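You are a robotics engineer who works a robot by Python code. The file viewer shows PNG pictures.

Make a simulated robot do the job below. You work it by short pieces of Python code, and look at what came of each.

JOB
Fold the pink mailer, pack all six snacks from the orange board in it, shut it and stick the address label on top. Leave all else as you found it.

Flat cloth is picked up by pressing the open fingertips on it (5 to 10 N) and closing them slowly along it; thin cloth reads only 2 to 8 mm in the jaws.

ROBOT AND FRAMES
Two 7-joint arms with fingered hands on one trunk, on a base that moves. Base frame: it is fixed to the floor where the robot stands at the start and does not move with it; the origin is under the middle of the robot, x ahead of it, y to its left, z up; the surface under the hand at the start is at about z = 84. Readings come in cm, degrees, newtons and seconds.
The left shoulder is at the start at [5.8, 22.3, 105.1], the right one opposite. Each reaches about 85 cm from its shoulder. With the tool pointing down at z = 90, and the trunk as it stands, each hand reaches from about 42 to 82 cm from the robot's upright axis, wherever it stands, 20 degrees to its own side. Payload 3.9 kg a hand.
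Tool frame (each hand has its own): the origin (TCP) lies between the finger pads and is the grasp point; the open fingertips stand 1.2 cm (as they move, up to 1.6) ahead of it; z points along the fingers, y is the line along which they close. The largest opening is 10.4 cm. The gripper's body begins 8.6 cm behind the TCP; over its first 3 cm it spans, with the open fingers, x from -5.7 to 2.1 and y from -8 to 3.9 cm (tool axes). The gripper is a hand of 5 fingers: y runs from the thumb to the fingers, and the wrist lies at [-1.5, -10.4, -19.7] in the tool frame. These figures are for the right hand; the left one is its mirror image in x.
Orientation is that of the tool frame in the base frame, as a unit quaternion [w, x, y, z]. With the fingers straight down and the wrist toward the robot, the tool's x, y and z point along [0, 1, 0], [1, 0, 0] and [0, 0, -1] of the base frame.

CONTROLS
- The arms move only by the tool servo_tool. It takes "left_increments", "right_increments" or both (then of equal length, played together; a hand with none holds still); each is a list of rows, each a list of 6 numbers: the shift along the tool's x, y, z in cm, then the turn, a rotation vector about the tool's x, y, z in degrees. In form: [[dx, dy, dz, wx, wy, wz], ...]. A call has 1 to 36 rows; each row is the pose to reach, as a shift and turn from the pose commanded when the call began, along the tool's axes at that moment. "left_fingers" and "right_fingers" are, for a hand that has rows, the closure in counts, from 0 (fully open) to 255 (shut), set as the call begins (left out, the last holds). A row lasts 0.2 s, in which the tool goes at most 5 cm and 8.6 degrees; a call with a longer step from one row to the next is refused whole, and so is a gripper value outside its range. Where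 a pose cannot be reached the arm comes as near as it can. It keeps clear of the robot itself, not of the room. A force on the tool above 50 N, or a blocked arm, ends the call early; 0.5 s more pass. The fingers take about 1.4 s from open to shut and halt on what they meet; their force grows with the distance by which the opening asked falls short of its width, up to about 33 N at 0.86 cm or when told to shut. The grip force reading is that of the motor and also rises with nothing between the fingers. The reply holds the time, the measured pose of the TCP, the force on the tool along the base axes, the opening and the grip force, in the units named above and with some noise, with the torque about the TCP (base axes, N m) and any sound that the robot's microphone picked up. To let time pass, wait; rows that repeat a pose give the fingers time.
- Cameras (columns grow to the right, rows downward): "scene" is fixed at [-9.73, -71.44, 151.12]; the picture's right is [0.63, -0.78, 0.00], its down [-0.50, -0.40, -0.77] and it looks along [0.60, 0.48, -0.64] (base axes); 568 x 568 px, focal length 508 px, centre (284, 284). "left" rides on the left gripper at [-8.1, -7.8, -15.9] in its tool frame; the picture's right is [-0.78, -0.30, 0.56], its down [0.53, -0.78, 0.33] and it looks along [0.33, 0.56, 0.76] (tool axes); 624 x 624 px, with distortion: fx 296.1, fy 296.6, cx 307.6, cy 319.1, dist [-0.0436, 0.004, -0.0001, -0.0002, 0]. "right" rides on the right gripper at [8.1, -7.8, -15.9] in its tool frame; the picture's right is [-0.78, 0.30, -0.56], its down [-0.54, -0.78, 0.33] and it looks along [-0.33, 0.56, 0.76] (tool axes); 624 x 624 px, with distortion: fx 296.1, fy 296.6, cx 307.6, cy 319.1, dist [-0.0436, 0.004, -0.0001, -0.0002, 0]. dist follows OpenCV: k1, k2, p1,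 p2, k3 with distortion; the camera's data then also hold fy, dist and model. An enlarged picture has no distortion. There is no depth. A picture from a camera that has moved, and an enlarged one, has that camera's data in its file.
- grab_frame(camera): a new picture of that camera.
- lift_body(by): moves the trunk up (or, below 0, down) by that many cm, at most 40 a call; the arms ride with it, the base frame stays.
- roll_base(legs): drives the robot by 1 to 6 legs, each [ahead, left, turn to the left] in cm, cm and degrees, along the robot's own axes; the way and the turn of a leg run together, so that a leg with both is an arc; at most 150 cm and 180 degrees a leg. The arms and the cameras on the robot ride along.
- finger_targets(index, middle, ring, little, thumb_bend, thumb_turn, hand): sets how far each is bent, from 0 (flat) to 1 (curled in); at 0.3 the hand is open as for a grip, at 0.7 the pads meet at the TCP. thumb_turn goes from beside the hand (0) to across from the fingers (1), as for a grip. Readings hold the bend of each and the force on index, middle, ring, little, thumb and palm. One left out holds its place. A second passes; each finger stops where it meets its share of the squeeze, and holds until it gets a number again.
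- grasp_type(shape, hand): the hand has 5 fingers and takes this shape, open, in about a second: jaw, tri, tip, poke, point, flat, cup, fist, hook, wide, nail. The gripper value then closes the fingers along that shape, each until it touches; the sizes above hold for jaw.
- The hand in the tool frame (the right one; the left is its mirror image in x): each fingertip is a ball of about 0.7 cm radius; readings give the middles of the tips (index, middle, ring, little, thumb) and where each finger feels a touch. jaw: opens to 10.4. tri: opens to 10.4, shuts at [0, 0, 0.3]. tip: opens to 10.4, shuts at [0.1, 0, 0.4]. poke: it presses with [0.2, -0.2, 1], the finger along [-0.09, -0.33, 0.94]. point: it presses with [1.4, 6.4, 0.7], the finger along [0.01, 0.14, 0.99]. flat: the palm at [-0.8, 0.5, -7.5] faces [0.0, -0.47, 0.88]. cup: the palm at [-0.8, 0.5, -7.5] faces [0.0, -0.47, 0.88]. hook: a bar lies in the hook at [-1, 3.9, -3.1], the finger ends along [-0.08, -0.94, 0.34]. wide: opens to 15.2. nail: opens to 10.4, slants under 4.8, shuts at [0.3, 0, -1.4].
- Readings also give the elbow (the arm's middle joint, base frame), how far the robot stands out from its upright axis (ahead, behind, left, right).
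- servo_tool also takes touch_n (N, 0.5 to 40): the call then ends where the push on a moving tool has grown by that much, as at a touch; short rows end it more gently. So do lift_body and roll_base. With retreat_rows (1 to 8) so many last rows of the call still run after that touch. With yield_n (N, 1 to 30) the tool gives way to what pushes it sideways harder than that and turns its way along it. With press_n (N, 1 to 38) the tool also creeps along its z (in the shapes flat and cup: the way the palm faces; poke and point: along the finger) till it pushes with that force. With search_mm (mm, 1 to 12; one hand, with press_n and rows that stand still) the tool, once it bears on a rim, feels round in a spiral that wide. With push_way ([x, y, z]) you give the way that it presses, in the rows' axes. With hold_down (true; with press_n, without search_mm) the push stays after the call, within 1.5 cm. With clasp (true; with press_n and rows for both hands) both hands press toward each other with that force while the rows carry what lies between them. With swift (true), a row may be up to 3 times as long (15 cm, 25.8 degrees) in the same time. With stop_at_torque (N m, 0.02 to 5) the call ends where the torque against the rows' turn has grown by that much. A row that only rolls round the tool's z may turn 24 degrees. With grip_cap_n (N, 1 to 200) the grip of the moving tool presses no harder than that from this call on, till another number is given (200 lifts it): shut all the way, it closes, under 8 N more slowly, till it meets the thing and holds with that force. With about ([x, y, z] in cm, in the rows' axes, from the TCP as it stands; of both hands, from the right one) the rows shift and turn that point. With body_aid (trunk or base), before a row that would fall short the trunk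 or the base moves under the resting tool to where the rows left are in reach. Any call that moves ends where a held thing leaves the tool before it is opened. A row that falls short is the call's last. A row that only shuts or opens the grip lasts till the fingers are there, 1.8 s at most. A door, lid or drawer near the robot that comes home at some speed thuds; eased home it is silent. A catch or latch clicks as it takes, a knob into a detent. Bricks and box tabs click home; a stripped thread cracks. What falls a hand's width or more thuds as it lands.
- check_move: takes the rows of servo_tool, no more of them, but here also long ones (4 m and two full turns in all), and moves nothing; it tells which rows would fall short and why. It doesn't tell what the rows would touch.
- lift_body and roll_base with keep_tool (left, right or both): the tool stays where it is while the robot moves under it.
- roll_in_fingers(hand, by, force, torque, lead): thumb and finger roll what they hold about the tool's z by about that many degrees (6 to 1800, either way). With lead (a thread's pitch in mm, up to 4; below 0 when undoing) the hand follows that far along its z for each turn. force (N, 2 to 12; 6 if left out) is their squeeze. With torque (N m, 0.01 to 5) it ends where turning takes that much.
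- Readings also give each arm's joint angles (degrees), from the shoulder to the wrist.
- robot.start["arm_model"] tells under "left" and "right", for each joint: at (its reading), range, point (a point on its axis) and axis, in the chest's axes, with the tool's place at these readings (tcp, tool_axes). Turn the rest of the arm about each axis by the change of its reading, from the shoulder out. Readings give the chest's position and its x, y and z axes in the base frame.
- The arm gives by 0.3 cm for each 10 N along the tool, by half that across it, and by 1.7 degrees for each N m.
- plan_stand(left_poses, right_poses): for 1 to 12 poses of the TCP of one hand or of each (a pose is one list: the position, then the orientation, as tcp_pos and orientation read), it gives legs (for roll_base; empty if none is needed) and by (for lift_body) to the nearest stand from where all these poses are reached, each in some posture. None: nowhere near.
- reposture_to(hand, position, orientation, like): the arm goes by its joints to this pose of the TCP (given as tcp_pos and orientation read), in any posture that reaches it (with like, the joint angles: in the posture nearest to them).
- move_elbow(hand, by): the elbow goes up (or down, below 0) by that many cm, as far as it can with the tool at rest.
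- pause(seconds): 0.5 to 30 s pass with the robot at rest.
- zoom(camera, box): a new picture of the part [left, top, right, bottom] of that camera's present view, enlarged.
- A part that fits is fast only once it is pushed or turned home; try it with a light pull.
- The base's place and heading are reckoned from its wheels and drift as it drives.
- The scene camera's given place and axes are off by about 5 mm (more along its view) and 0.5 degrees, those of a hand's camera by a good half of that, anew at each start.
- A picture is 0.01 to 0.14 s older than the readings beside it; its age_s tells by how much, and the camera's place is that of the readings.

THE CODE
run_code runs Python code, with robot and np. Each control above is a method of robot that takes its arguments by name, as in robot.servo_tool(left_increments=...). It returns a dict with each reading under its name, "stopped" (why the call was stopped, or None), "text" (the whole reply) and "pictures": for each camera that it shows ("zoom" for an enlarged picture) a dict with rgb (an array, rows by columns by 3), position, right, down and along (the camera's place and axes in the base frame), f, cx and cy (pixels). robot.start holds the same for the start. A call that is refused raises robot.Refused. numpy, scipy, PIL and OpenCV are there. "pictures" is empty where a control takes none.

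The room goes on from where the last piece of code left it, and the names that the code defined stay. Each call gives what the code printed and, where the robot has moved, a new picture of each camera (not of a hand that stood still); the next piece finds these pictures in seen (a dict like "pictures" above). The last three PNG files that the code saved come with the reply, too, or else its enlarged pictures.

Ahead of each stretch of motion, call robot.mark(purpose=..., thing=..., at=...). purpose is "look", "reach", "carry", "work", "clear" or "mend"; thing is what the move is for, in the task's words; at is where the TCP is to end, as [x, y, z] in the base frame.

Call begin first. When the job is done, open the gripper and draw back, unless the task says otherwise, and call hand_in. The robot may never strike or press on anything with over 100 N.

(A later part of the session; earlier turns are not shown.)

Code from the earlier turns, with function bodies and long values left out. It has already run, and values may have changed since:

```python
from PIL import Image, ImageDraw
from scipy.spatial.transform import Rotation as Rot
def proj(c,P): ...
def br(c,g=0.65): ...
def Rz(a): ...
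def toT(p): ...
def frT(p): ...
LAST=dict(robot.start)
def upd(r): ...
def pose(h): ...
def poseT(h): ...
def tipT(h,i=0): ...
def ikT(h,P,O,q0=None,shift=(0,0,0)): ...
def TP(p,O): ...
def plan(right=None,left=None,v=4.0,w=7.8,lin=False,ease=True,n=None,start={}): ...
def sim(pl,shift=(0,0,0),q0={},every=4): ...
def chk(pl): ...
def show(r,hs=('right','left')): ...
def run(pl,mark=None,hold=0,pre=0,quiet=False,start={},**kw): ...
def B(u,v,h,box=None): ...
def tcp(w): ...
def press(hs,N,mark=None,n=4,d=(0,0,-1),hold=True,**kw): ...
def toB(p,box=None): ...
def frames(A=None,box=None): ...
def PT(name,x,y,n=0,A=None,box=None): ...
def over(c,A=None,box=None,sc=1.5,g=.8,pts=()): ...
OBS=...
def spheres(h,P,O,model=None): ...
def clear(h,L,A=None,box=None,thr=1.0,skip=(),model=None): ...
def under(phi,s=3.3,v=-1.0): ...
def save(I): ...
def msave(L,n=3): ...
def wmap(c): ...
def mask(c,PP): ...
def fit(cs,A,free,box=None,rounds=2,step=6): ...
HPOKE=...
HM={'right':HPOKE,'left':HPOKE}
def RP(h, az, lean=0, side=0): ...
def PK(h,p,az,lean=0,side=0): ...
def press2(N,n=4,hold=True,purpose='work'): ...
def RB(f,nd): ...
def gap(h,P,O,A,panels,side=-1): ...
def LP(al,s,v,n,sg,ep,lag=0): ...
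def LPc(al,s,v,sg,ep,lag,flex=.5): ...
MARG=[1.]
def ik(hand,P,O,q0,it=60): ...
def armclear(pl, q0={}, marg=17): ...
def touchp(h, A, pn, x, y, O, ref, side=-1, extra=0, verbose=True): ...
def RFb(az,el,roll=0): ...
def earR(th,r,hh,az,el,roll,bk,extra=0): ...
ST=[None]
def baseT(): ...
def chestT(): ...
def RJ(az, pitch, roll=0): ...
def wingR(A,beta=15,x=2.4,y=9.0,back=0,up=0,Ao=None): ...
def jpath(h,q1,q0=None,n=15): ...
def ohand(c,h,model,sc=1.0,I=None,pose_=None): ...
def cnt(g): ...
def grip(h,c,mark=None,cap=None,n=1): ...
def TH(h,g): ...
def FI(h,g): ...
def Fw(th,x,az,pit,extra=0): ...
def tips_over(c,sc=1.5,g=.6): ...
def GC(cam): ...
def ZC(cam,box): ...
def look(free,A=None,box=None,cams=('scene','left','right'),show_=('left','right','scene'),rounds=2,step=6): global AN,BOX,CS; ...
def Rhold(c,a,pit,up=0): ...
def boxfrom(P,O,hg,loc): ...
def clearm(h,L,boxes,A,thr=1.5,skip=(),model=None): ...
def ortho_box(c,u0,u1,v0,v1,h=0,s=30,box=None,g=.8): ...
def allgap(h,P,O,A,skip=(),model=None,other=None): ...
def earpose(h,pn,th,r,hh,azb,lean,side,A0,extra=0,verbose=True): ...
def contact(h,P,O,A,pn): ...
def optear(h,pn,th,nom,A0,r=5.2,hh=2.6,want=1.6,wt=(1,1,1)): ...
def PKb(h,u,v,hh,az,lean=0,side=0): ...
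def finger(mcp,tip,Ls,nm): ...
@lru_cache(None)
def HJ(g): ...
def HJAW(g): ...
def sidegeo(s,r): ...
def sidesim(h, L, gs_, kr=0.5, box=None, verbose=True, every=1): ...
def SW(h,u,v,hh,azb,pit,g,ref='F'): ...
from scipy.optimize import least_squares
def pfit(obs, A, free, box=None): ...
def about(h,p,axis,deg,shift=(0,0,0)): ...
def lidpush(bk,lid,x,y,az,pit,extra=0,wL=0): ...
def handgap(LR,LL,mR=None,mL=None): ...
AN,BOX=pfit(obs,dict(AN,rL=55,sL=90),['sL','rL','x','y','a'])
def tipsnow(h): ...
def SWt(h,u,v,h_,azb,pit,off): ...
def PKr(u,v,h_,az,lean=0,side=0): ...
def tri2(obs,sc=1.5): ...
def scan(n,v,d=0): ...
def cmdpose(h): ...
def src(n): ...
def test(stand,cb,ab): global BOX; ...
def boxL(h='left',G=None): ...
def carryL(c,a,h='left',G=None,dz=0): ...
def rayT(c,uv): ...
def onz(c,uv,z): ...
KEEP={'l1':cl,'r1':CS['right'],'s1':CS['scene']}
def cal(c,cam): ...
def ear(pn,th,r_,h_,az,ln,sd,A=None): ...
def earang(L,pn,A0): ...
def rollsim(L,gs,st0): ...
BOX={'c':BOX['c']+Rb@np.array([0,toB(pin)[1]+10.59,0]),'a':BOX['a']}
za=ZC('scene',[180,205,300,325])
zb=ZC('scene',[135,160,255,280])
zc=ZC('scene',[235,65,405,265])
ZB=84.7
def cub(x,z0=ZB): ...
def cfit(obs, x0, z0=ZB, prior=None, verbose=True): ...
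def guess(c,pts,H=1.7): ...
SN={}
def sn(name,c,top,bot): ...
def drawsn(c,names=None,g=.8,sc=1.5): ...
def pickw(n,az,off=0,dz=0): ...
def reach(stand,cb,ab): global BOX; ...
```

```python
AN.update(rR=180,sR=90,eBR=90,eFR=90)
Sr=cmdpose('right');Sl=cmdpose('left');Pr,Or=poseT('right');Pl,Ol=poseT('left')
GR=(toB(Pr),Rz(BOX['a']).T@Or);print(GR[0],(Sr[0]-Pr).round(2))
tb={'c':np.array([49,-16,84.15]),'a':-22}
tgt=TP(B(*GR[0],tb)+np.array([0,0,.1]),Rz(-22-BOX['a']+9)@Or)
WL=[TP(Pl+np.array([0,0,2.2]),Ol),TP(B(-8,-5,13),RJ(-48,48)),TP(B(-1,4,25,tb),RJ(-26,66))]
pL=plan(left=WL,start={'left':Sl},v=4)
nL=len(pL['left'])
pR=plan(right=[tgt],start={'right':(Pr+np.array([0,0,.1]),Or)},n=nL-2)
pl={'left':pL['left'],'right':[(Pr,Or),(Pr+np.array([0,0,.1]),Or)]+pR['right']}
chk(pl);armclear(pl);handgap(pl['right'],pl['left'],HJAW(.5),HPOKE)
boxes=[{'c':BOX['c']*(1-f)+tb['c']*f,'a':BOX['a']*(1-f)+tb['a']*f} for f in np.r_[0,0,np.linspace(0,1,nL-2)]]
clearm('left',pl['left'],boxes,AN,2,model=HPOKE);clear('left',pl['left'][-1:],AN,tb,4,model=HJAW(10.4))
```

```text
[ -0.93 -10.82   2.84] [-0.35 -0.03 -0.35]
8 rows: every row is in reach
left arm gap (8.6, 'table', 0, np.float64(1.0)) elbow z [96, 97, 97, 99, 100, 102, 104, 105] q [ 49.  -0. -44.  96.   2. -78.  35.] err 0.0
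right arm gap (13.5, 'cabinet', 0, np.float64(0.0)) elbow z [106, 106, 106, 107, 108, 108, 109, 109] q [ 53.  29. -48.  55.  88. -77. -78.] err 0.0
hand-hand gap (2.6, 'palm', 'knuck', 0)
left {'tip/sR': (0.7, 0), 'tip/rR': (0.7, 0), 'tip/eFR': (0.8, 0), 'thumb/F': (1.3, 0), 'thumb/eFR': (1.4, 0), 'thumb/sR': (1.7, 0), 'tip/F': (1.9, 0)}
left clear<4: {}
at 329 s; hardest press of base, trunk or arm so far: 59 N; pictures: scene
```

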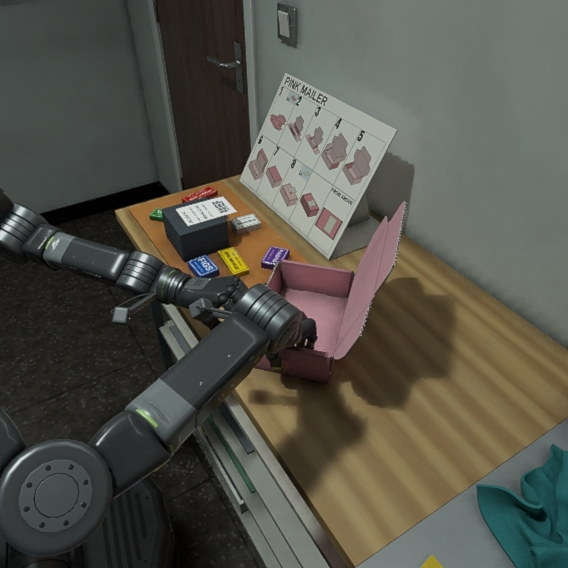

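```python
pL=plan(left=WL,start={'left':Sl},n=11)
pR=plan(right=[tgt],start={'right':(Pr+np.array([0,0,.1]),Or)},n=9)
pl={'left':pL['left'],'right':[(Pr,Or),(Pr+np.array([0,0,.1]),Or)]+pR['right']}
r=run(pl,('carry','pink mailer','right'),start={'left':Sl,'right':Sr},right_fingers=255,grip_cap_n=28)
BOX=tb
robot.mark(purpose='reach',thing='pink mailer',at=[round(float(x),1) for x in pose('left')[0]])
r=upd(robot.grasp_type(shape='jaw',hand='left'));show(r,('left',));HM['left']=HJAW(3)
look(['x','y','a','lid'],show_=('left','right','scene'),rounds=3,step=8)
```

```text
t 332.9 stopped: None []
left tcpT [ 49.7  -12.29 109.09] indexT [ 49.72 -12.63 108.8 ] F_T [-0.41  0.28 -0.8 ] ff [0.0, 0.1, 0.0, 0.0, 0.0, 0.0] gap 0.0 
   q [52.8, 2.2, -48.1, 95.3, 5.6, -79.3, 38.4] elbowT [ 26.32  20.93 107.35]
right tcpT [ 44.18 -25.69  87.04] indexT [ 43.51 -24.71  86.75] F_T [ 0.85 -0.02  0.6 ] ff [12.5, 8.6, 1.3, 1.3, 23.6, 0.0] gap 0.66 
   q [52.0, 29.6, -46.7, 56.6, 86.8, -78.2, -76.7] elbowT [ 12.64 -36.89 109.27]
  | right_touch: [[0.85, 0.37, 0.33], [-1.11, 0.39, 0.12], [-2.71, 0.41, -0.07], [-4.27, 0.45, -1.32], [-0.07, -0.66, 0.19]]
  | left joints allow a turn about the tool's z of: [140.0, -60.0]
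  | right joints allow a turn about the tool's z of: [180.0, -30.0]
  | hardest press of base, trunk or arm so far: 59 N
  | stops so far: 2
t 333.8 stopped: None []
left tcpT [ 49.7  -12.29 109.08] indexT [ 54.16 -15.1  110.95] F_T [-0.59 -0.73 -0.3 ] ff [0.1, 0.0, 0.0, 0.0, 0.0, 0.0] gap 9.4 
   q [52.8, 2.2, -48.1, 95.3, 5.7, -79.3, 38.4] elbowT [ 26.13  21.22 107.25]
  | right_touch: [[1.17, 0.15, 0.32], [-1.14, 0.21, 0.1], [-2.66, 0.41, -0.08], [-4.08, 0.36, -1.33], [0.06, -0.72, 0.17]]
  | hardest press of base, trunk or arm so far: 59 N
  | stops so far: 2
{'lid': np.float64(-20.9)} [ 47.51 -15.16  84.15] -10.2
at 334 s; hardest press of base, trunk or arm so far: 59 N; pictures: scene, right, left, p193.png, p194.png, p195.png
```

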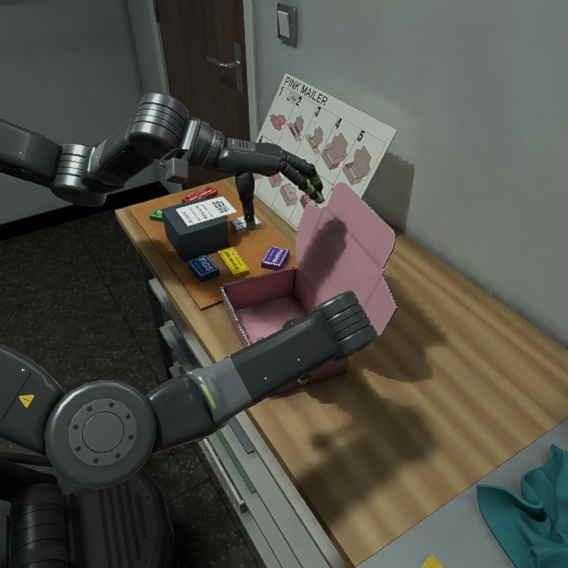

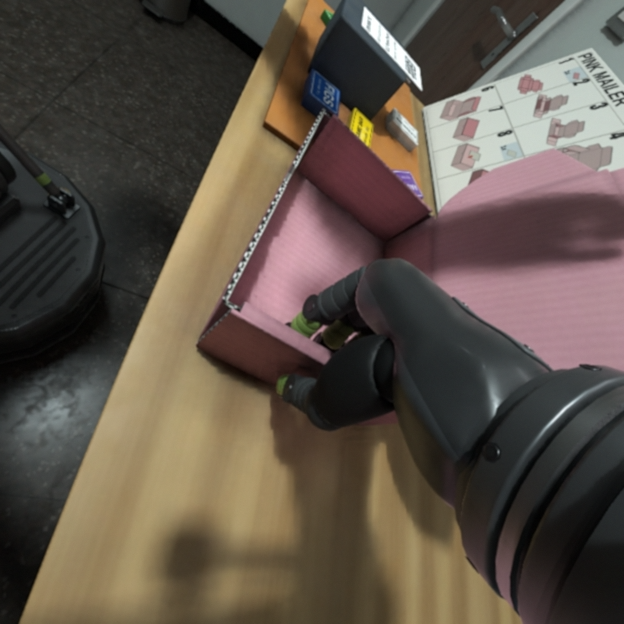

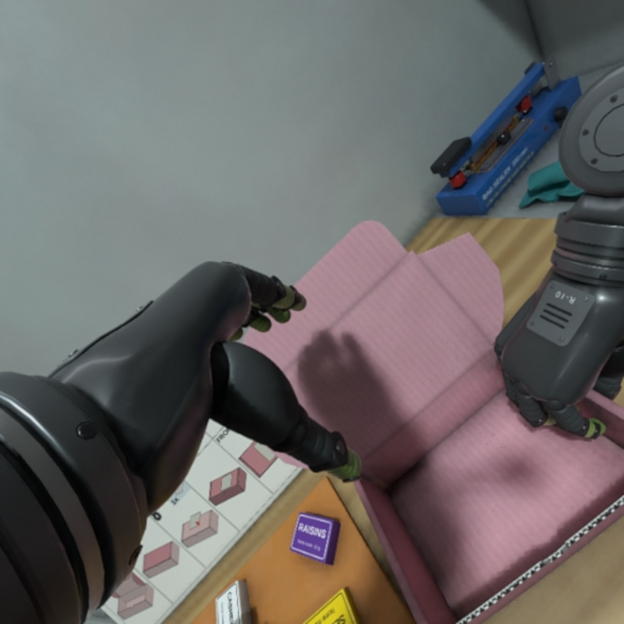

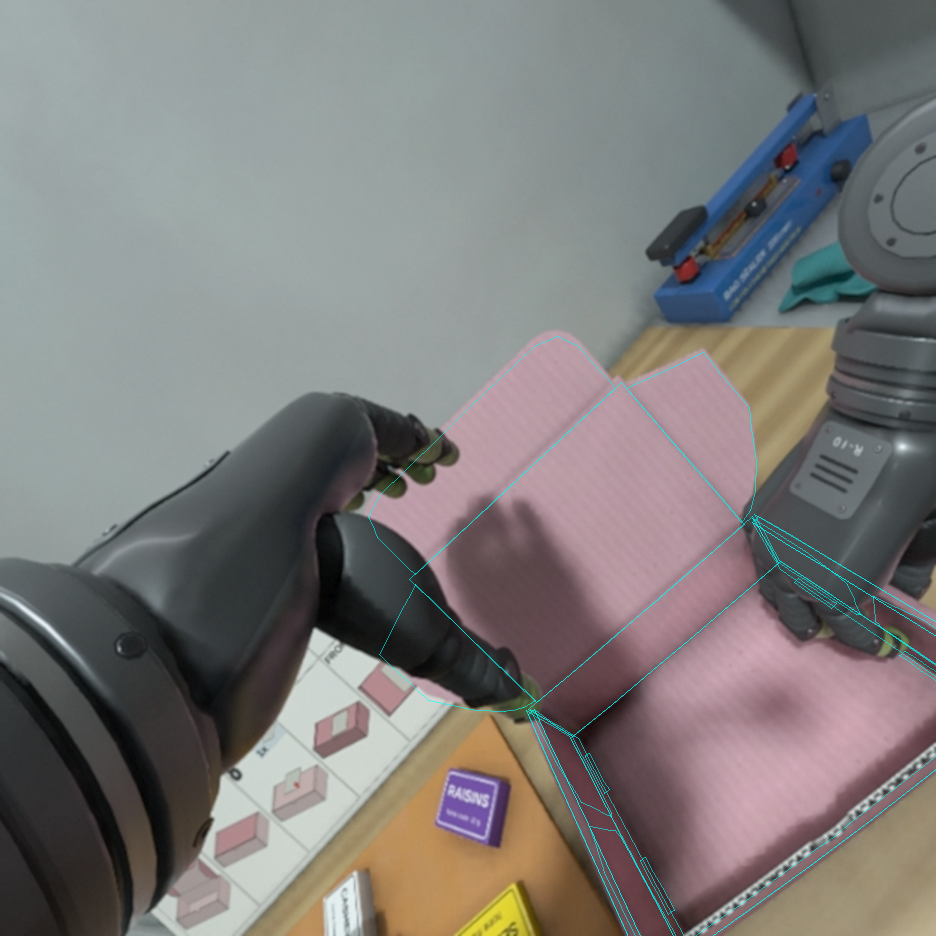

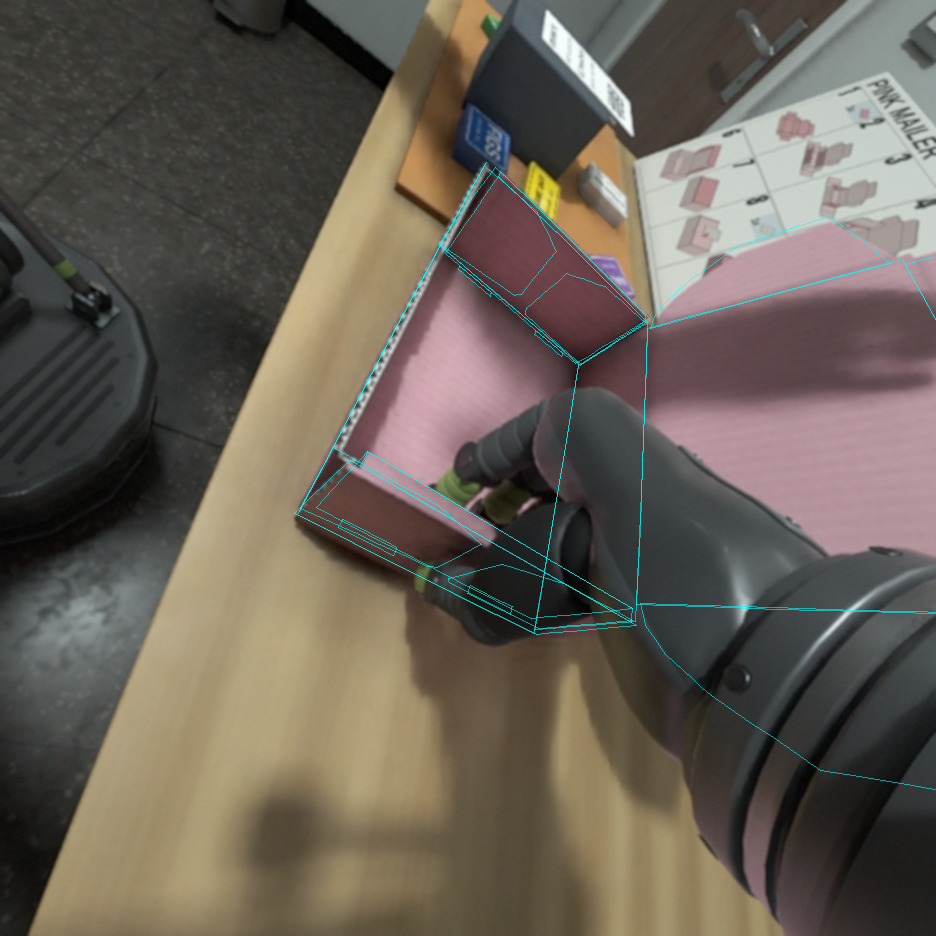

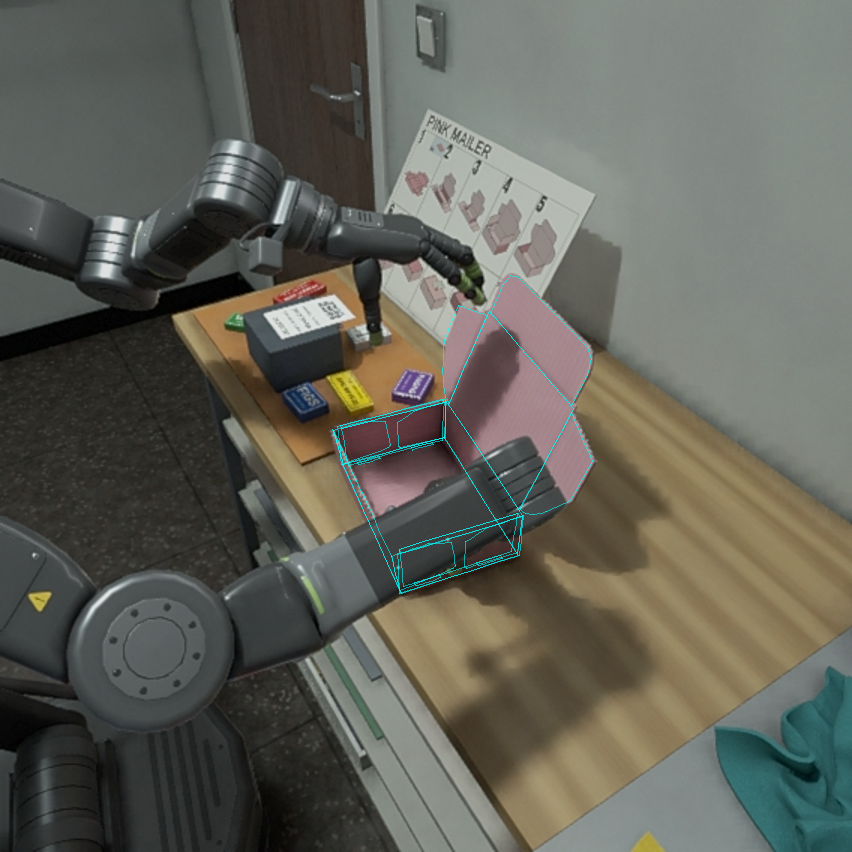

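```python
def flapw(th,pit,x=3.3,v=5,A=None,n=0):
    A=dict(A or AN,flap=th);o,ex,ey,nn=frames(A)['flap'];sg=np.sign(ey@(Rz(BOX['a'])@[0,1,0]))
    return TP(PT('flap',x,sg*v,n,A),RJ(BOX['a'],pit))
print(toB(flapw(0,78)[0]).round(1),toB(flapw(100,8)[0]).round(1))
W=[TP(B(9.5,4.6,27),RJ(BOX['a']-4,74)),flapw(0,78,7.2,n=.8),flapw(0,78,3.3)]
pl=plan(left=W,v=3.2);chk(pl);clear('left',pl['left'],AN,BOX,1.0,model=HJAW(3.6))
ths=[15,30,45,60,75,88,100];pits=[70,59,47,35,24,15,9]
W2=[flapw(t,p) for t,p in zip(ths,pits)]
pl2=plan(left=W2,start={'left':pl['left'][-1]},v=1.5,w=7)
sim({'left':pl['left']+pl2['left']});handgap([poseT('right')],pl2['left'],HJAW(.5),HJAW(0))
clear('left',pl2['left'],[dict(AN,flap=t) for t in np.linspace(8,100,len(pl2['left']))],BOX,2.0,skip=('flap',),model=HJAW(0));armclear({'left':pl['left']+pl2['left']})
```

```text
[13.7  5.  22.1] [ 9.2  5.  19.8]
7 rows: every row is in reach
left clear<1: {'ltip/flap': (0.9, 6)}
left 0 [ 56.   0. -47.  90.   6. -81.  39.] err 0.0 elbow [ 27.  20. 109.] wrist [ 36.  -4. 124.]
left 4 [ 73. -12. -41.  44.   8. -70.  39.] err 0.0 elbow [ 29.  13. 118.] wrist [ 49.  -9. 127.]
left 8 [ 62.  -6. -47.  62.  -3. -68.  48.] err 0.0 elbow [ 28.  16. 112.] wrist [ 44.  -8. 121.]
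left 12 [ 49.  -0. -56.  76. -35. -59.  70.] err 0.0 elbow [ 25.  20. 105.] wrist [ 38.  -7. 111.]
left 16 [ 44.   0. -66.  65. -77. -59. 107.] err 0.0 elbow [ 23.  20. 103.] wrist [ 37.  -7. 100.]
left 18 [ 45.  -1. -69.  57. -86. -64. 118.] err 0.0 elbow [ 23.  19. 103.] wrist [37. -7. 97.]
hand-hand gap (5.2, 'imcp', 'cam', 11)
left clear<2: {'J6/F': (1.4, 11), 'ttip/lid': (1.9, 0)}
left arm gap (7.2, 'table', 18, np.float64(1.0)) elbow z [108, 110, 113, 117, 121, 120, 119, 119, 117, 116, 115, 114, 112, 111, 110, 109, 109, 108, 108] q [ 58.   1. -95.  57. -63. -77. 122.] err 0.0
at 334 s; hardest press of base, trunk or arm so far: 59 N; pictures: scene
```

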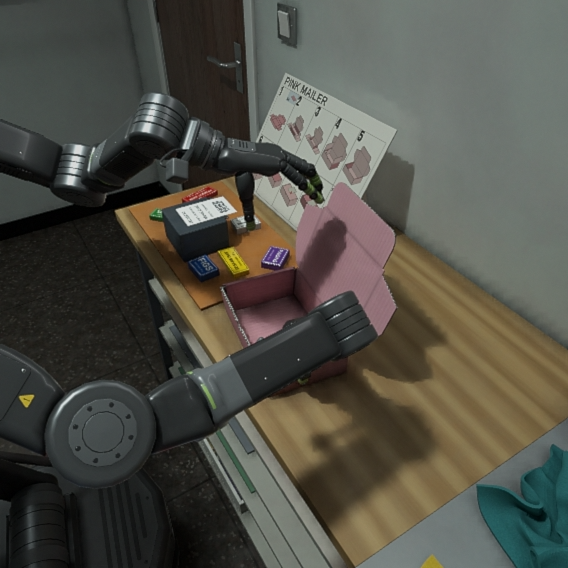

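```python
r=press(('right',),8,('work','pink mailer'),n=3)
pl=plan(left=W,n=9)
r=run(pl,('reach','pink mailer'),left_fingers=cnt(3.6))
save(over(GC('left'),AN,BOX,1.5))
print([toB(tipT('left',i)).round(2) for i in range(5)]);save(br(ZC('scene',[280,140,420,280])))
```

```text
t 334.8 stopped: None []
right tcpT [ 43.97 -25.75  86.99] indexT [ 43.22 -25.05  86.73] F_T [-1.39 -0.27  9.  ] ff [14.7, 8.5, 1.5, 0.7, 25.6, 0.0] gap 0.61 
   q [52.0, 29.4, -46.6, 55.8, 86.9, -78.1, -77.3] elbowT [ 12.84 -36.65 109.17]
  | left_mean force: [0.28, -0.22, 0.15]
  | right_mean force: [-1.14, 0.92, 5.25]
  | right_touch: [[0.92, 0.19, 0.26], [-1.11, 0.31, 0.03], [-2.75, 0.42, -0.09], [-4.15, 0.48, -1.31], [-0.04, -0.69, 0.17]]
  | right joints allow a turn about the tool's z of: [220.0, -30.0]
  | hardest press of base, trunk or arm so far: 59 N
  | stops so far: 2
t 337.8 stopped: None []
left tcpT [ 61.91 -12.57 105.91] indexT [ 64.31 -13.65 106.06] F_T [ 0.13 -0.06  0.  ] ff [0.1, 0.0, 0.1, 0.1, 0.0, 0.1] gap 3.56 
   q [77.4, -4.4, -67.2, 47.9, 26.6, -66.1, 53.5] elbowT [ 30.81  16.24 119.9 ]
  | right_touch: [[0.63, 0.36, 0.31], [-1.06, 0.25, 0.05], [-2.7, 0.43, -0.17], -, [0.01, -0.66, 0.17]]
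  | left joints allow a turn about the tool's z of: [60.0, -30.0]
  | hardest press of base, trunk or arm so far: 59 N
  | stops so far: 2
[array([16.26,  4.46, 21.91]), array([16.25,  6.17, 21.83]), array([16.23,  7.94, 22.32]), array([16.12,  9.48, 23.54]), array([11.34,  5.06, 20.93])]
at 338 s; hardest press of base, trunk or arm so far: 59 N; pictures: scene, left, p196.png, p197.png
```

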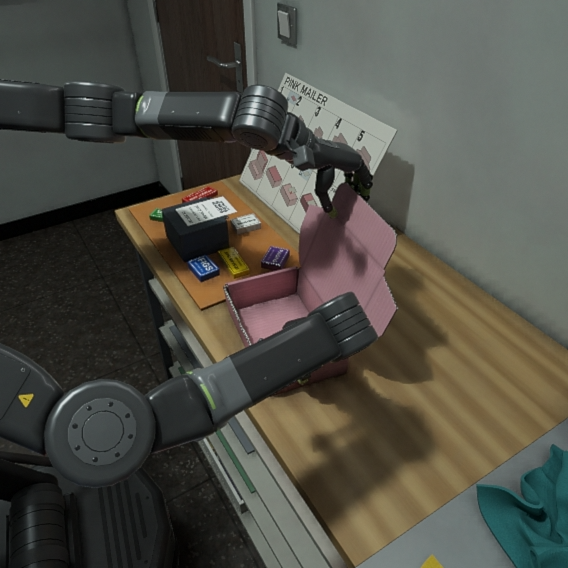

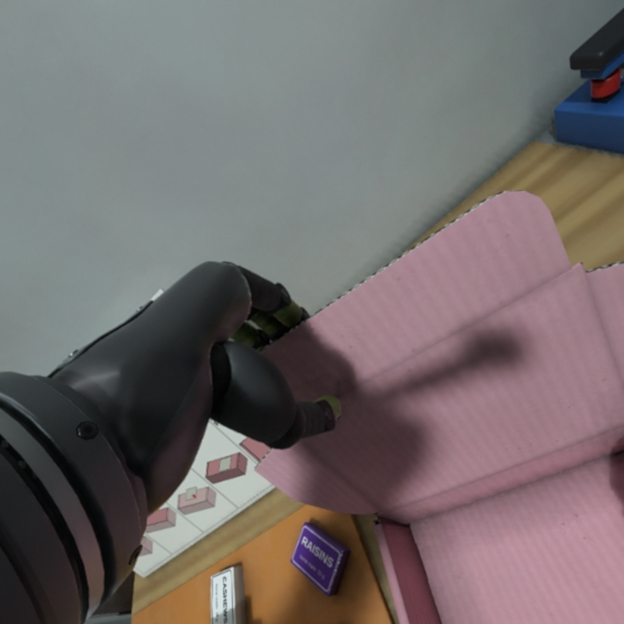

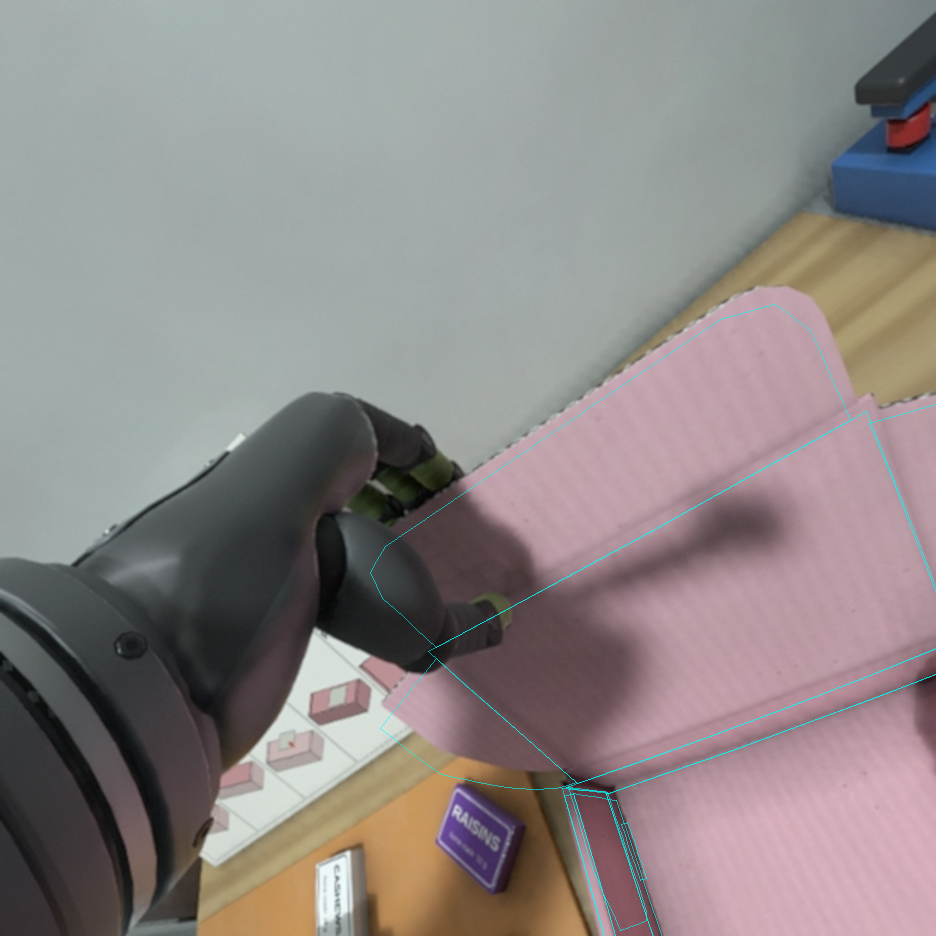

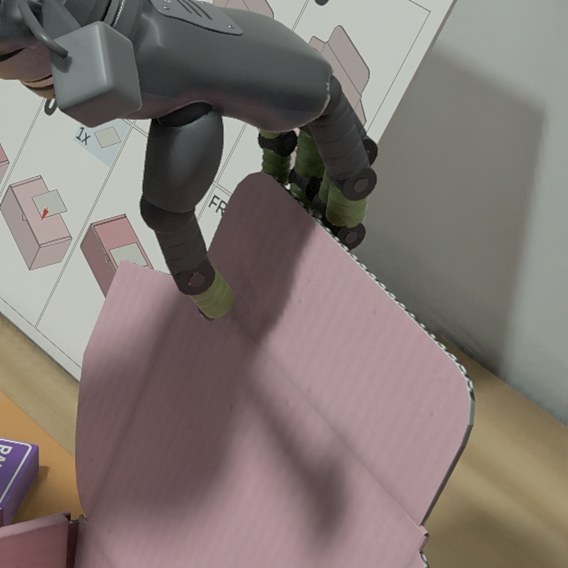

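```python
r=grip('left',255,('reach','pink mailer'),cap=28)
Pl,Ol=poseT('left');cr_=PT('flap',0,0,0,AN);cr_=B(toB(cr_)[0]+.1,toB(Pl)[1],toB(cr_)[2]+.2);x0=np.linalg.norm(Pl-cr_);print('x',x0)
vax=Rz(BOX['a'])@np.array([0,1.,0])
def fw(th,pit): return TP(cr_+Rot.from_rotvec(-vax*np.radians(th)).apply(Pl-cr_),RJ(BOX['a'],pit))
print(toB(fw(100,9)[0]).round(1))
pl=plan(left=[fw(t,p) for t,p in zip(ths,pits)],v=1.5,w=7);c=chk(pl)
if 'every row' in c['text']:
    r=run(pl,('work','pink mailer'),hold=1)
    print('moment',Rz(BOX['a']).T@toT(r['left_moment']))
    AN['flap']=95
    look(['lid','flap'],show_=('left','scene'),rounds=3,step=8)
```

```text
t 339.5 stopped: None []
left tcpT [ 61.94 -12.56 105.94] indexT [ 62.52 -13.27 105.67] F_T [-1.23 -0.11  0.4 ] ff [1.3, 0.6, 1.4, 0.3, 4.3, 0.0] gap 0.45 
   q [77.4, -4.4, -67.1, 47.8, 26.7, -66.1, 53.3] elbowT [ 30.81  16.24 119.9 ]
  | left_mean force: [0.08, 0.26, 0.48]
  | left_touch: [[-0.81, 1.62, -2.86], [1.06, -0.13, -0.05], [2.81, -0.02, -0.2], [4.11, 0.78, -1.36], [-0.01, -0.93, 0.55]]
  | right_mean force: [-1.56, 1.02, 7.64]
  | right_touch: [[0.44, 0.32, 0.3], [-1.14, 0.3, 0.15], [-2.75, 0.36, -0.17], -, [-0.03, -0.53, 0.26]]
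  | left joints allow a turn about the tool's z of: [60.0, -30.0]
  | hardest press of base, trunk or arm so far: 59 N
  | stops so far: 2
grip 28.0 [[-0.6, 0.62, 0.41], [1.1, 0.36, 0.33], [2.81, 0.55, 0.1], [4.28, 1.34, -1.23], [0.06, -1.43, 0.26]] [0.02, 0.02, -0.01]
x 2.7812626468054904
[ 9.9  5.1 20. ]
12 rows: every row is in reach
t 342.8 stopped: None []
left tcpT [ 58.08 -11.85 104.66] indexT [ 58.27 -12.48 105.03] F_T [1.07 0.26 8.4 ] ff [14.7, 7.1, 6.7, 0.3, 19.3, 0.0] gap 0.11 
   q [58.8, 0.4, -95.1, 55.8, -62.0, -77.0, 122.4] elbowT [ 27.18  19.66 109.09]
  | left_touch: [[-0.55, -0.02, 0.27], [1.22, 0.0, 0.13], [2.74, 0.08, 0.0], [4.15, 0.23, -1.42], [0.03, -0.32, 0.27]]
  | right_touch: [[0.52, 0.36, 0.3], [-0.93, 0.31, 0.13], [-2.79, 0.4, -0.18], -, [-0.02, -0.52, 0.24]]
  | left joints allow a turn about the tool's z of: [130.0, -60.0]
  | hardest press of base, trunk or arm so far: 59 N
  | stops so far: 2
moment [ 0.21  0.   -0.02]
{'lid': np.float64(-18.9), 'flap': np.float64(88.1)} [ 47.51 -15.16  84.15] -10.2
at 343 s; hardest press of base, trunk or arm so far: 59 N; pictures: scene, left, p198.png, p199.png
```

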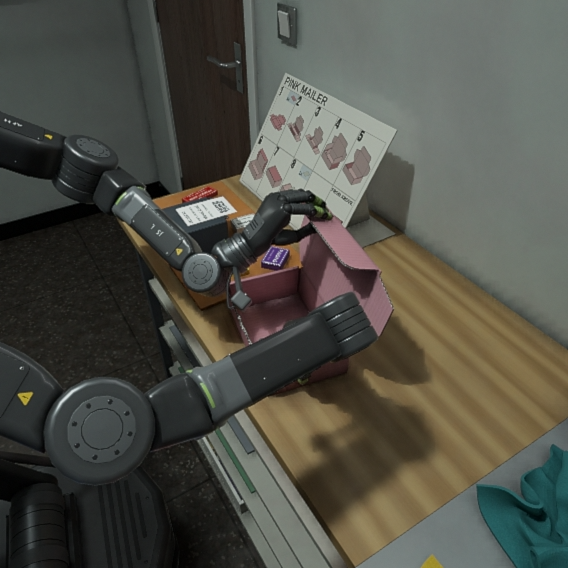

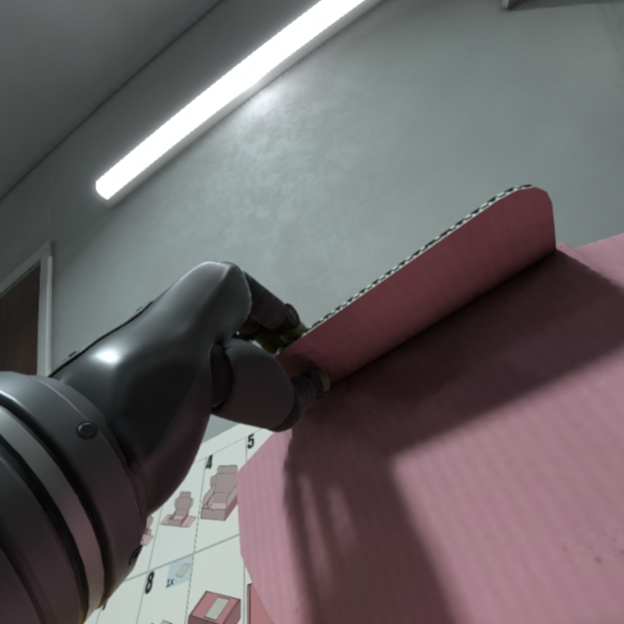

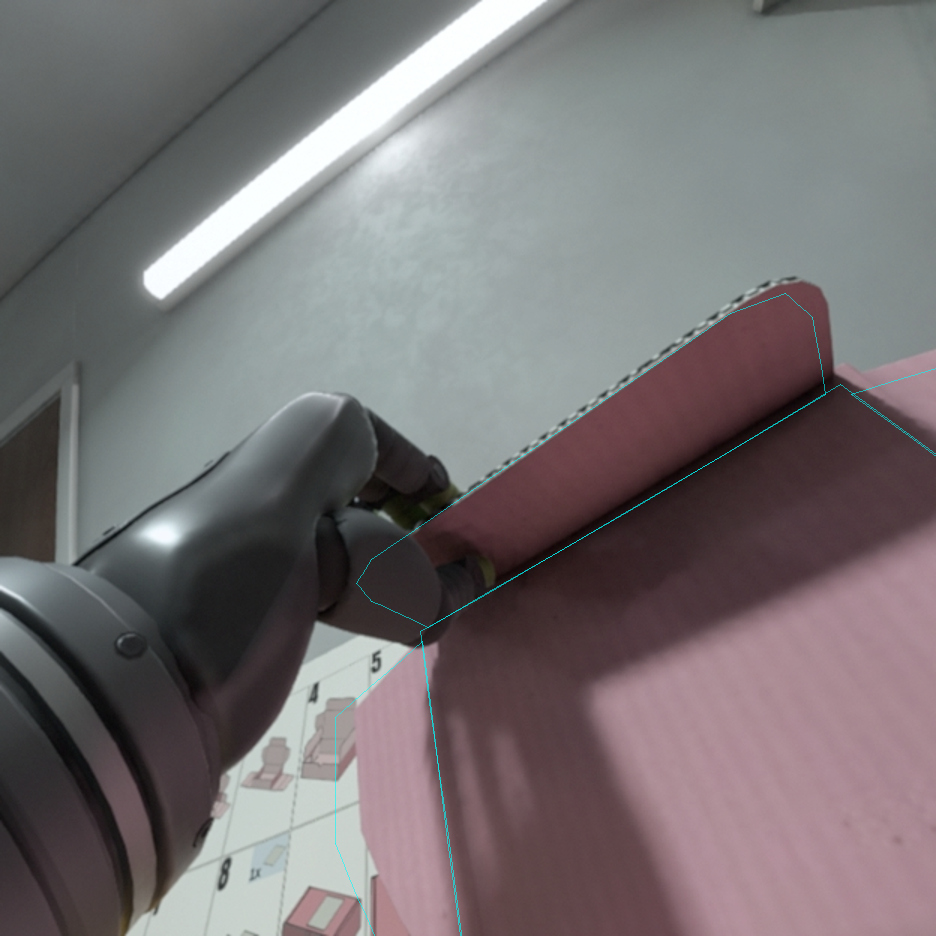

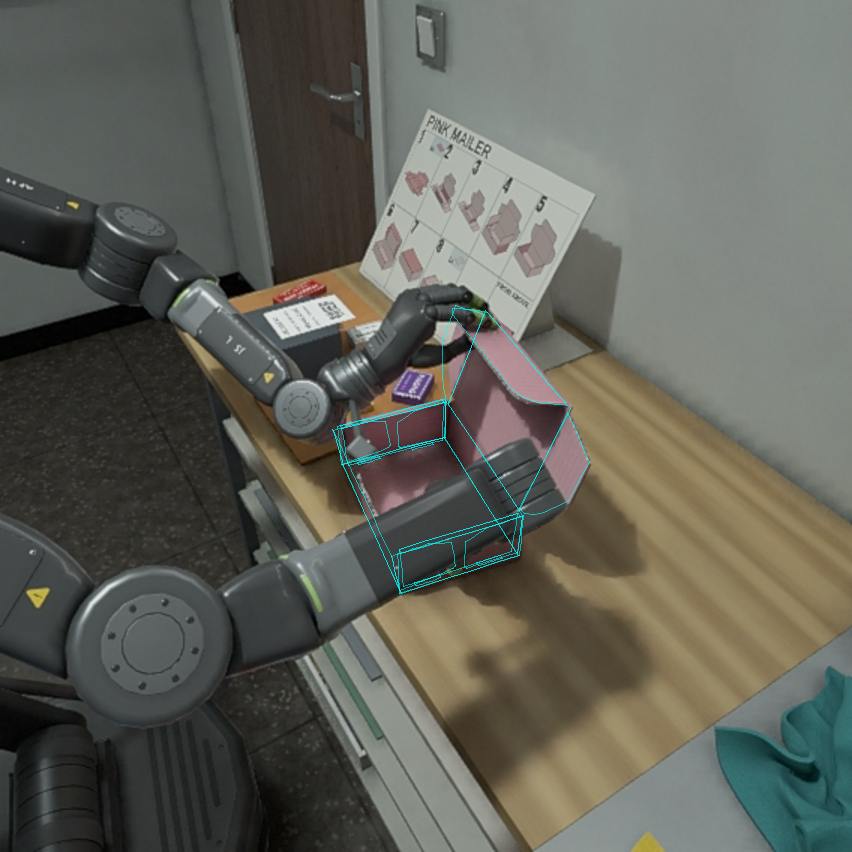

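```python
AN.update(wL=0,wR=-1)
def wingP(h,th,psi,lid,x=3.0,y=10.3,beta=33,back=0,A=None,box=None,n=0):
    pn='wR' if h=='right' else 'wL';A=dict(A or AN,lid=lid);sg=1 if h=='right' else -1
    o,ex,ey,nn=frames(dict(A,**{pn:psi}),box)[pn];eu=frames(A,box)['lid'][1];b=np.radians(beta)
    yy=-nn;z=-ex*np.cos(b)-eu*np.sin(b)
    return TP(PT(pn,x,sg*y,n,dict(A,**{pn:th}),box)-back*z,np.stack([np.cross(yy,z),yy,z],1))
A3=dict(AN,flap=45)
seq=[(0,8,-20,6),(0,12,-20,0),(25,35,-20,0),(50,52,-20,0),(75,62,-18,0),(93,66,-12,0),(93,66,5,0),(93,66,22,0),(93,66,38,0)]
def wtest(stand):
    ST[0]=stand;MARG[0]=10;print('stand',stand);Ls={}
    for h in('right','left'):
        q=None if h=='right' else [50,30,-80,80,40,-30,20];L=[]
        for th,psi,lid,bk in seq:
            w=wingP(h,th,psi,lid,back=bk,A=A3);q,e,el,wr=ikT(h,*tcp(w),q);L.append(tcp(w))
            print(' ',h,th,lid,q.round(0),'e%.1f'%e,el.round(0),wr.round(0))
        Ls[h]=L
    ST[0]=None;MARG[0]=1;return Ls
Ls=wtest((-1,6,-14,0))
As=[dict(A3,wL=s[0],wR=s[0],lid=s[2]) for s in seq]
clear('right',Ls['right'][1:],As[1:],BOX,1.5,skip=('wR',),model=HJAW(0));clear('left',Ls['left'][1:],As[1:],BOX,1.5,skip=('wL',),model=HJAW(0));handgap(Ls['right'],Ls['left'],HJAW(0),HJAW(0))
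```

```text
stand (-1, 6, -14, 0)
  right 0 -20 [ 65.  32. -39.  40.  91. -70.  23.] e0.0 [ 16. -38. 116.] [ 45. -49. 117.]
  right 0 -20 [ 57.  33. -42.  56.  86. -60.  37.] e0.0 [ 14. -38. 112.] [ 44. -43. 114.]
  right 25 -20 [ 54.  41. -50.  82.  55. -56.  85.] e0.0 [ 10. -41. 112.] [ 40. -35. 116.]
  right 50 -20 [ 54.  39. -53.  92.  33. -70. 111.] e0.0 [ 11. -40. 112.] [ 39. -28. 117.]
  right 75 -18 [ 54.  36. -55.  97.  22. -81. 123.] e0.0 [ 13. -39. 111.] [ 38. -23. 117.]
  right 93 -12 [ 51.  35. -57. 102.  12. -84. 132.] e0.0 [ 12. -38. 110.] [ 36. -21. 115.]
  right 93 5 [ 40.  40. -60. 111. -12. -76. 147.] e0.0 [  7. -39. 107.] [ 29. -19. 109.]
  right 93 22 [ 24.  38. -56. 109. -43. -67. 162.] e0.0 [  1. -37. 102.] [ 25. -19. 101.]
  right 93 38 [-10. -12.   3. 102. -97.  -7. 162.] e4.5 [-7. -8. 94.] [ 22. -18.  93.]
  left 0 -20 [ 63.  35. -60.  74.  80. -49.  67.] e0.0 [ 34.  38. 115.] [ 57.  18. 117.]
  left 0 -20 [ 62.  30. -65.  75.  67. -45.  82.] e0.0 [ 35.  35. 113.] [ 54.  12. 114.]
  left 25 -20 [ 63.  27. -68.  89.  35. -65. 122.] e0.0 [ 35.  34. 113.] [ 47.   6. 116.]
  left 50 -20 [ 65.  19. -71.  89.  25. -85. 138.] e0.0 [ 36.  29. 113.] [ 44.   0. 117.]
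  left 75 -18 [ 65.  13. -73.  87.  19. -96. 146.] e0.0 [ 36.  25. 113.] [ 41.  -4. 117.]
  left 93 -12 [  64.   11.  -77.   88.   12. -100.  153.] e0.0 [ 35.  24. 112.] [ 38.  -6. 115.]
  left 93 5 [  56.   12.  -83.   96.  -10. -102.  162.] e0.0 [ 33.  25. 108.] [ 32.  -5. 109.]
  left 93 22 [ 37.  10. -76.  94. -46. -95. 162.] e0.0 [ 26.  26. 101.] [ 28.  -4. 101.]
  left 93 38 [  8.   2. -48.  86. -86. -69. 162.] e4.5 [11. 25. 94.] [26. -1. 92.]
right clear<1.5: {'itip/lid': (1.4, 7)}
left clear<1.5: {'itip/lid': (1.4, 7)}
hand-hand gap (3.3, 'J6', 'J6', 8)
at 343 s; hardest press of base, trunk or arm so far: 59 N; pictures: none, as the robot has not moved
```

```python
A3=dict(AN,flap=45,lid=-19,wL=0)
for n in SN:
    x=SN[n];C=cub(x[:6]);
def snobs(skip=()):
    out={}
    for n,x in SN.items():
        if n in skip:continue
        out[n]=(np.array([x[0],x[1],(x[6] if len(x)>6 else ZB)+x[5]/2]),Rz(x[2]),np.array([x[3],x[4],x[5]])/2)
    return out
def clearsn(h,L,skip=(),model=None,thr=1.0):
    res={}
    for k,(P,O) in enumerate(L):
        for n,c,r in spheres(h,P,O,model):
            for on,(ce,R,hf) in snobs(skip).items():
                d=np.linalg.norm(np.maximum(np.abs(R.T@(c-ce))-hf,0))-r
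                if d<res.get(n+'/'+on,(thr,))[0]:res[n+'/'+on]=(round(float(d),1),k)
    print(h,'snacks<%g'%thr,res)
for bx in(BOX,{'c':np.array([48.5,-17,84.15]),'a':-17}):
    print(bx)
    for d in([0,0,0],[0,0,3],[0,0,6],[-1.5,1,6],[-3,2,9]):
        w=pickw('raisins',-51);P,O=tcp(w);clear('left',[(P+np.array(d),O)],A3,bx,2.0,model=HJAW(5.6))
for g in(4.4,5.4):
  for u in(-1.2,-.6,0,.6):
    print(g,u,end=' ');clear('left',[tcp(TP(B(u,0,1.55),RJ(BOX['a'],90))),tcp(TP(B(u,0,4),RJ(BOX['a'],90))),tcp(TP(B(u,0,7),RJ(BOX['a'],90)))],A3,BOX,1.6,skip=('floor',),model=HJAW(g))
for v in(4.2,4.8,-6.4,-7.2):
    print(v,end=' ');clear('left',[tcp(TP(B(-.3,v,h),RJ(BOX['a'],90))) for h in(1.55,4,7)],A3,BOX,1.6,skip=('floor','F','Bk'),model=HJAW(5.4))
```

```text
{'c': array([ 47.51, -15.16,  84.15]), 'a': np.float64(-10.199012354840065)}
left clear<2: {'mtip/board': (0.2, 0), 'itip/board': (0.3, 0), 'ttip/board': (0.3, 0), 'rtip/board': (0.6, 0), 'mtip/table': (0.9, 0), 'itip/table': (1.0, 0), 'ttip/table': (1.0, 0), 'mdip/board': (1.2, 0), 'rtip/table': (1.3, 0), 'td/board': (1.4, 0), 'idip/board': (1.7, 0), 'rdip/board': (1.8, 0), 'mdip/table': (1.9, 0)}
left clear<2: {}
left clear<2: {'ipip/wL': (1.3, 0), 'iprox/wL': (1.8, 0)}
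left clear<2: {}
left clear<2: {}
{'c': array([ 48.5 , -17.  ,  84.15]), 'a': -17}
left clear<2: {'mtip/board': (0.2, 0), 'itip/board': (0.3, 0), 'ttip/board': (0.3, 0), 'rtip/board': (0.6, 0), 'mtip/table': (0.9, 0), 'itip/table': (1.0, 0), 'ttip/table': (1.0, 0), 'mdip/board': (1.2, 0), 'rtip/table': (1.3, 0), 'td/board': (1.4, 0), 'idip/board': (1.7, 0), 'rdip/board': (1.8, 0), 'mdip/table': (1.9, 0)}
left clear<2: {}
left clear<2: {}
left clear<2: {}
left clear<2: {}
4.4 -1.2 left clear<1.6: {'mtip/table': (0.6, 0), 'itip/table': (0.7, 0), 'ttip/table': (0.7, 0), 'tmcp/F': (0.9, 0), 'rtip/table': (1.0, 0), 'tp/F': (1.2, 0), 'tip2/F': (1.3, 0), 'mdip/table': (1.4, 0)}
4.4 -0.6 left clear<1.6: {'mtip/table': (0.6, 0), 'itip/table': (0.7, 0), 'ttip/table': (0.7, 0), 'rtip/table': (1.0, 0), 'mdip/table': (1.4, 0), 'mpip/Bk': (1.4, 0), 'tmcp/F': (1.5, 0), 'mpip/lid': (1.5, 1)}
4.4 0 left clear<1.6: {'mtip/table': (0.6, 0), 'itip/table': (0.7, 0), 'ttip/table': (0.7, 0), 'mpip/Bk': (0.8, 0), 'mpip/lid': (1.0, 1), 'rtip/table': (1.0, 0), 'rpip/Bk': (1.2, 0), 'mmid/Bk': (1.3, 0), 'mdip/table': (1.4, 0), 'mmid/lid': (1.5, 1), 'rpip/lid': (1.5, 1), 'rmid/Bk': (1.6, 0)}
4.4 0.6 left clear<1.6: {'mpip/Bk': (0.2, 0), 'mpip/lid': (0.4, 1), 'mtip/table': (0.6, 0), 'rpip/Bk': (0.6, 0), 'itip/table': (0.7, 0), 'mmid/Bk': (0.7, 0), 'ttip/table': (0.7, 0), 'rpip/lid': (0.9, 1), 'mmid/lid': (0.9, 1), 'rtip/table': (1.0, 0), 'rmid/Bk': (1.0, 0), 'mdip/Bk': (1.1, 0), 'rmid/lid': (1.1, 1), 'ipip/Bk': (1.2, 0), 'rdip/Bk': (1.3, 0), 'mdip/table': (1.4, 0), 'ipip/lid': (1.4, 1), 'imid/Bk': (1.5, 0), 'mprox/Bk': (1.5, 0), 'mprox/lid': (1.5, 0), 'lpip/Bk': (1.5, 0), 'lpip/lid': (1.5, 0), 'mdip/lid': (1.5, 2), 'imid/lid': (1.6, 1)}
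5.4 -1.2 left clear<1.6: {'mtip/table': (0.6, 0), 'itip/table': (0.7, 0), 'ttip/table': (0.7, 0), 'tmcp/F': (0.8, 0), 'rtip/table': (1.0, 0), 'tip2/F': (1.0, 0), 'tp/F': (1.0, 0), 'td/F': (1.4, 0), 'mdip/table': (1.5, 0)}
5.4 -0.6 left clear<1.6: {'mtip/table': (0.6, 0), 'itip/table': (0.7, 0), 'ttip/table': (0.7, 0), 'rtip/table': (1.0, 0), 'mpip/Bk': (1.2, 0), 'mpip/lid': (1.3, 1), 'tmcp/F': (1.4, 0), 'mdip/table': (1.5, 0), 'mmid/Bk': (1.6, 0), 'rpip/Bk': (1.6, 0), 'tip2/F': (1.6, 0), 'tp/F': (1.6, 0)}
5.4 0 left clear<1.6: {'mtip/table': (0.6, 0), 'mpip/Bk': (0.6, 0), 'itip/table': (0.7, 0), 'ttip/table': (0.7, 0), 'mpip/lid': (0.8, 1), 'mmid/Bk': (1.0, 0), 'rtip/table': (1.0, 0), 'rpip/Bk': (1.0, 0), 'mmid/lid': (1.1, 1), 'mdip/Bk': (1.3, 0), 'rmid/Bk': (1.3, 0), 'rpip/lid': (1.3, 1), 'rmid/lid': (1.3, 1), 'mdip/table': (1.5, 0), 'rdip/Bk': (1.5, 0), 'ipip/Bk': (1.6, 0)}
5.4 0.6 left clear<1.6: {'mpip/Bk': (-0.0, 0), 'mpip/lid': (0.2, 1), 'mmid/Bk': (0.4, 0), 'rpip/Bk': (0.4, 0), 'mmid/lid': (0.5, 1), 'mtip/table': (0.6, 0), 'itip/table': (0.7, 0), 'mdip/Bk': (0.7, 0), 'rmid/Bk': (0.7, 0), 'rpip/lid': (0.7, 1), 'ttip/table': (0.7, 0), 'rmid/lid': (0.7, 1), 'rdip/Bk': (0.9, 0), 'ipip/Bk': (1.0, 0), 'rtip/table': (1.0, 0), 'mdip/lid': (1.1, 2), 'imid/Bk': (1.2, 0), 'ipip/lid': (1.2, 1), 'lpip/Bk': (1.2, 0), 'lpip/lid': (1.2, 0), 'idip/Bk': (1.3, 0), 'mprox/Bk': (1.3, 0), 'mprox/lid': (1.3, 0), 'ldip/Bk': (1.3, 0), 'lmid/Bk': (1.3, 0), 'imid/lid': (1.3, 1), 'rdip/lid': (1.3, 1), 'ldip/lid': (1.4, 1), 'mdip/table': (1.5, 0), 'lmid/lid': (1.5, 0), 'rprox/Bk': (1.6, 0), 'rprox/lid': (1.6, 0)}
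4.2 left clear<1.6: {'mtip/table': (0.6, 0), 'itip/table': (0.7, 0), 'ttip/table': (0.7, 0), 'lpip/rL': (0.8, 0), 'rtip/table': (1.0, 0), 'ldip/rL': (1.0, 0), 'lmid/rL': (1.0, 0), 'mpip/lid': (1.1, 1), 'ltip/rL': (1.2, 1), 'lpip/eBL': (1.2, 0), 'lprox/rL': (1.2, 0), 'lmid/eBL': (1.3, 0), 'ldip/eBL': (1.4, 0), 'mmid/lid': (1.4, 1), 'mdip/table': (1.5, 0), 'lpip/sL': (1.5, 0), 'ltip/eBL': (1.6, 1), 'lmid/sL': (1.6, 0), 'rpip/lid': (1.6, 1)}
4.8 left clear<1.6: {'lpip/rL': (0.2, 0), 'ldip/rL': (0.4, 0), 'lmid/rL': (0.4, 0), 'mtip/table': (0.6, 0), 'ltip/rL': (0.6, 1), 'lpip/eBL': (0.6, 0), 'itip/table': (0.7, 0), 'lmid/eBL': (0.7, 0), 'ttip/table': (0.7, 0), 'ldip/eBL': (0.8, 0), 'lprox/rL': (0.8, 0), 'ltip/eBL': (0.9, 0), 'lpip/sL': (0.9, 0), 'rtip/table': (1.0, 0), 'ldip/sL': (1.0, 0), 'lmid/sL': (1.0, 0), 'mpip/lid': (1.1, 1), 'ltip/sL': (1.2, 0), 'lprox/sL': (1.2, 0), 'lprox/eBL': (1.3, 0), 'mmid/lid': (1.4, 1), 'mdip/table': (1.5, 0), 'rpip/lid': (1.6, 1)}
-6.4 left clear<1.6: {'mtip/table': (0.6, 0), 'itip/table': (0.7, 0), 'ttip/table': (0.7, 0), 'rtip/table': (1.0, 0), 'mpip/lid': (1.1, 1), 'mmid/lid': (1.4, 1), 'mdip/table': (1.5, 0), 'rpip/lid': (1.6, 1)}
-7.2 left clear<1.6: {'mtip/table': (0.6, 0), 'itip/table': (0.7, 0), 'ttip/table': (0.7, 0), 'rtip/table': (1.0, 0), 'mpip/lid': (1.1, 1), 'tmcp/rR': (1.2, 0), 'mmid/lid': (1.4, 1), 'mdip/table': (1.5, 0), 'tmeta/rR': (1.5, 0), 'tmcp/eFR': (1.6, 0), 'rpip/lid': (1.6, 1)}
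at 343 s; hardest press of base, trunk or arm so far: 59 N; pictures: none, as the robot has not moved
```

```python
Sr=cmdpose('right');Sl=cmdpose('left');Pr,Or=poseT('right');Pl,Ol=poseT('left')
WL=[TP(B(6.3,5.1,21.8),RJ(BOX['a'],14)),TP(B(2,9,21),RJ(-20,42)),TP(np.array([48.3,10.3,99]),RJ(-44,86))]
WR=[TP(Pr+np.array([0,0,3.2]),Or),TP(B(-1,-11.5,9.2),RJ(BOX['a']+84,90)),TP(B(1.5,-20,15),RJ(BOX['a']+52,78))]
pl=plan(left=WL,right=WR,start={'left':Sl,'right':Sr},v=3.6)
chk(pl);armclear(pl);handgap(pl['right'],pl['left'],HJAW(3.5),HJAW(5.6))
clear('left',pl['left'][2:],A3,BOX,2,model=HJAW(5.6));clear('right',pl['right'],A3,BOX,1.5,model=HJAW(3.5))
```

```text
13 rows: every row is in reach
right arm gap (15.2, 'cabinet', 12, np.float64(0.0)) elbow z [109, 110, 110, 111, 111, 111, 111, 111, 111, 111, 111, 111, 111] q [ 47.  46. -33.  74.  90. -65. -47.] err 0.0
left arm gap (9.2, 'table', 0, np.float64(1.0)) elbow z [108, 109, 109, 110, 111, 113, 114, 116, 118, 120, 122, 123, 124] q [ 85.  50. -99. 103.  64. -41.  31.] err 0.0
hand-hand gap (6.4, 'palm', 'cam', 0)
left clear<2: {}
right clear<1.5: {'mtip/rR': (1.0, 2), 'itip/rR': (1.1, 2), 'rtip/rR': (1.2, 0), 'ltip/rR': (1.3, 0), 'ttip/sR': (1.5, 1)}
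at 343 s; hardest press of base, trunk or arm so far: 59 N; pictures: scene
```

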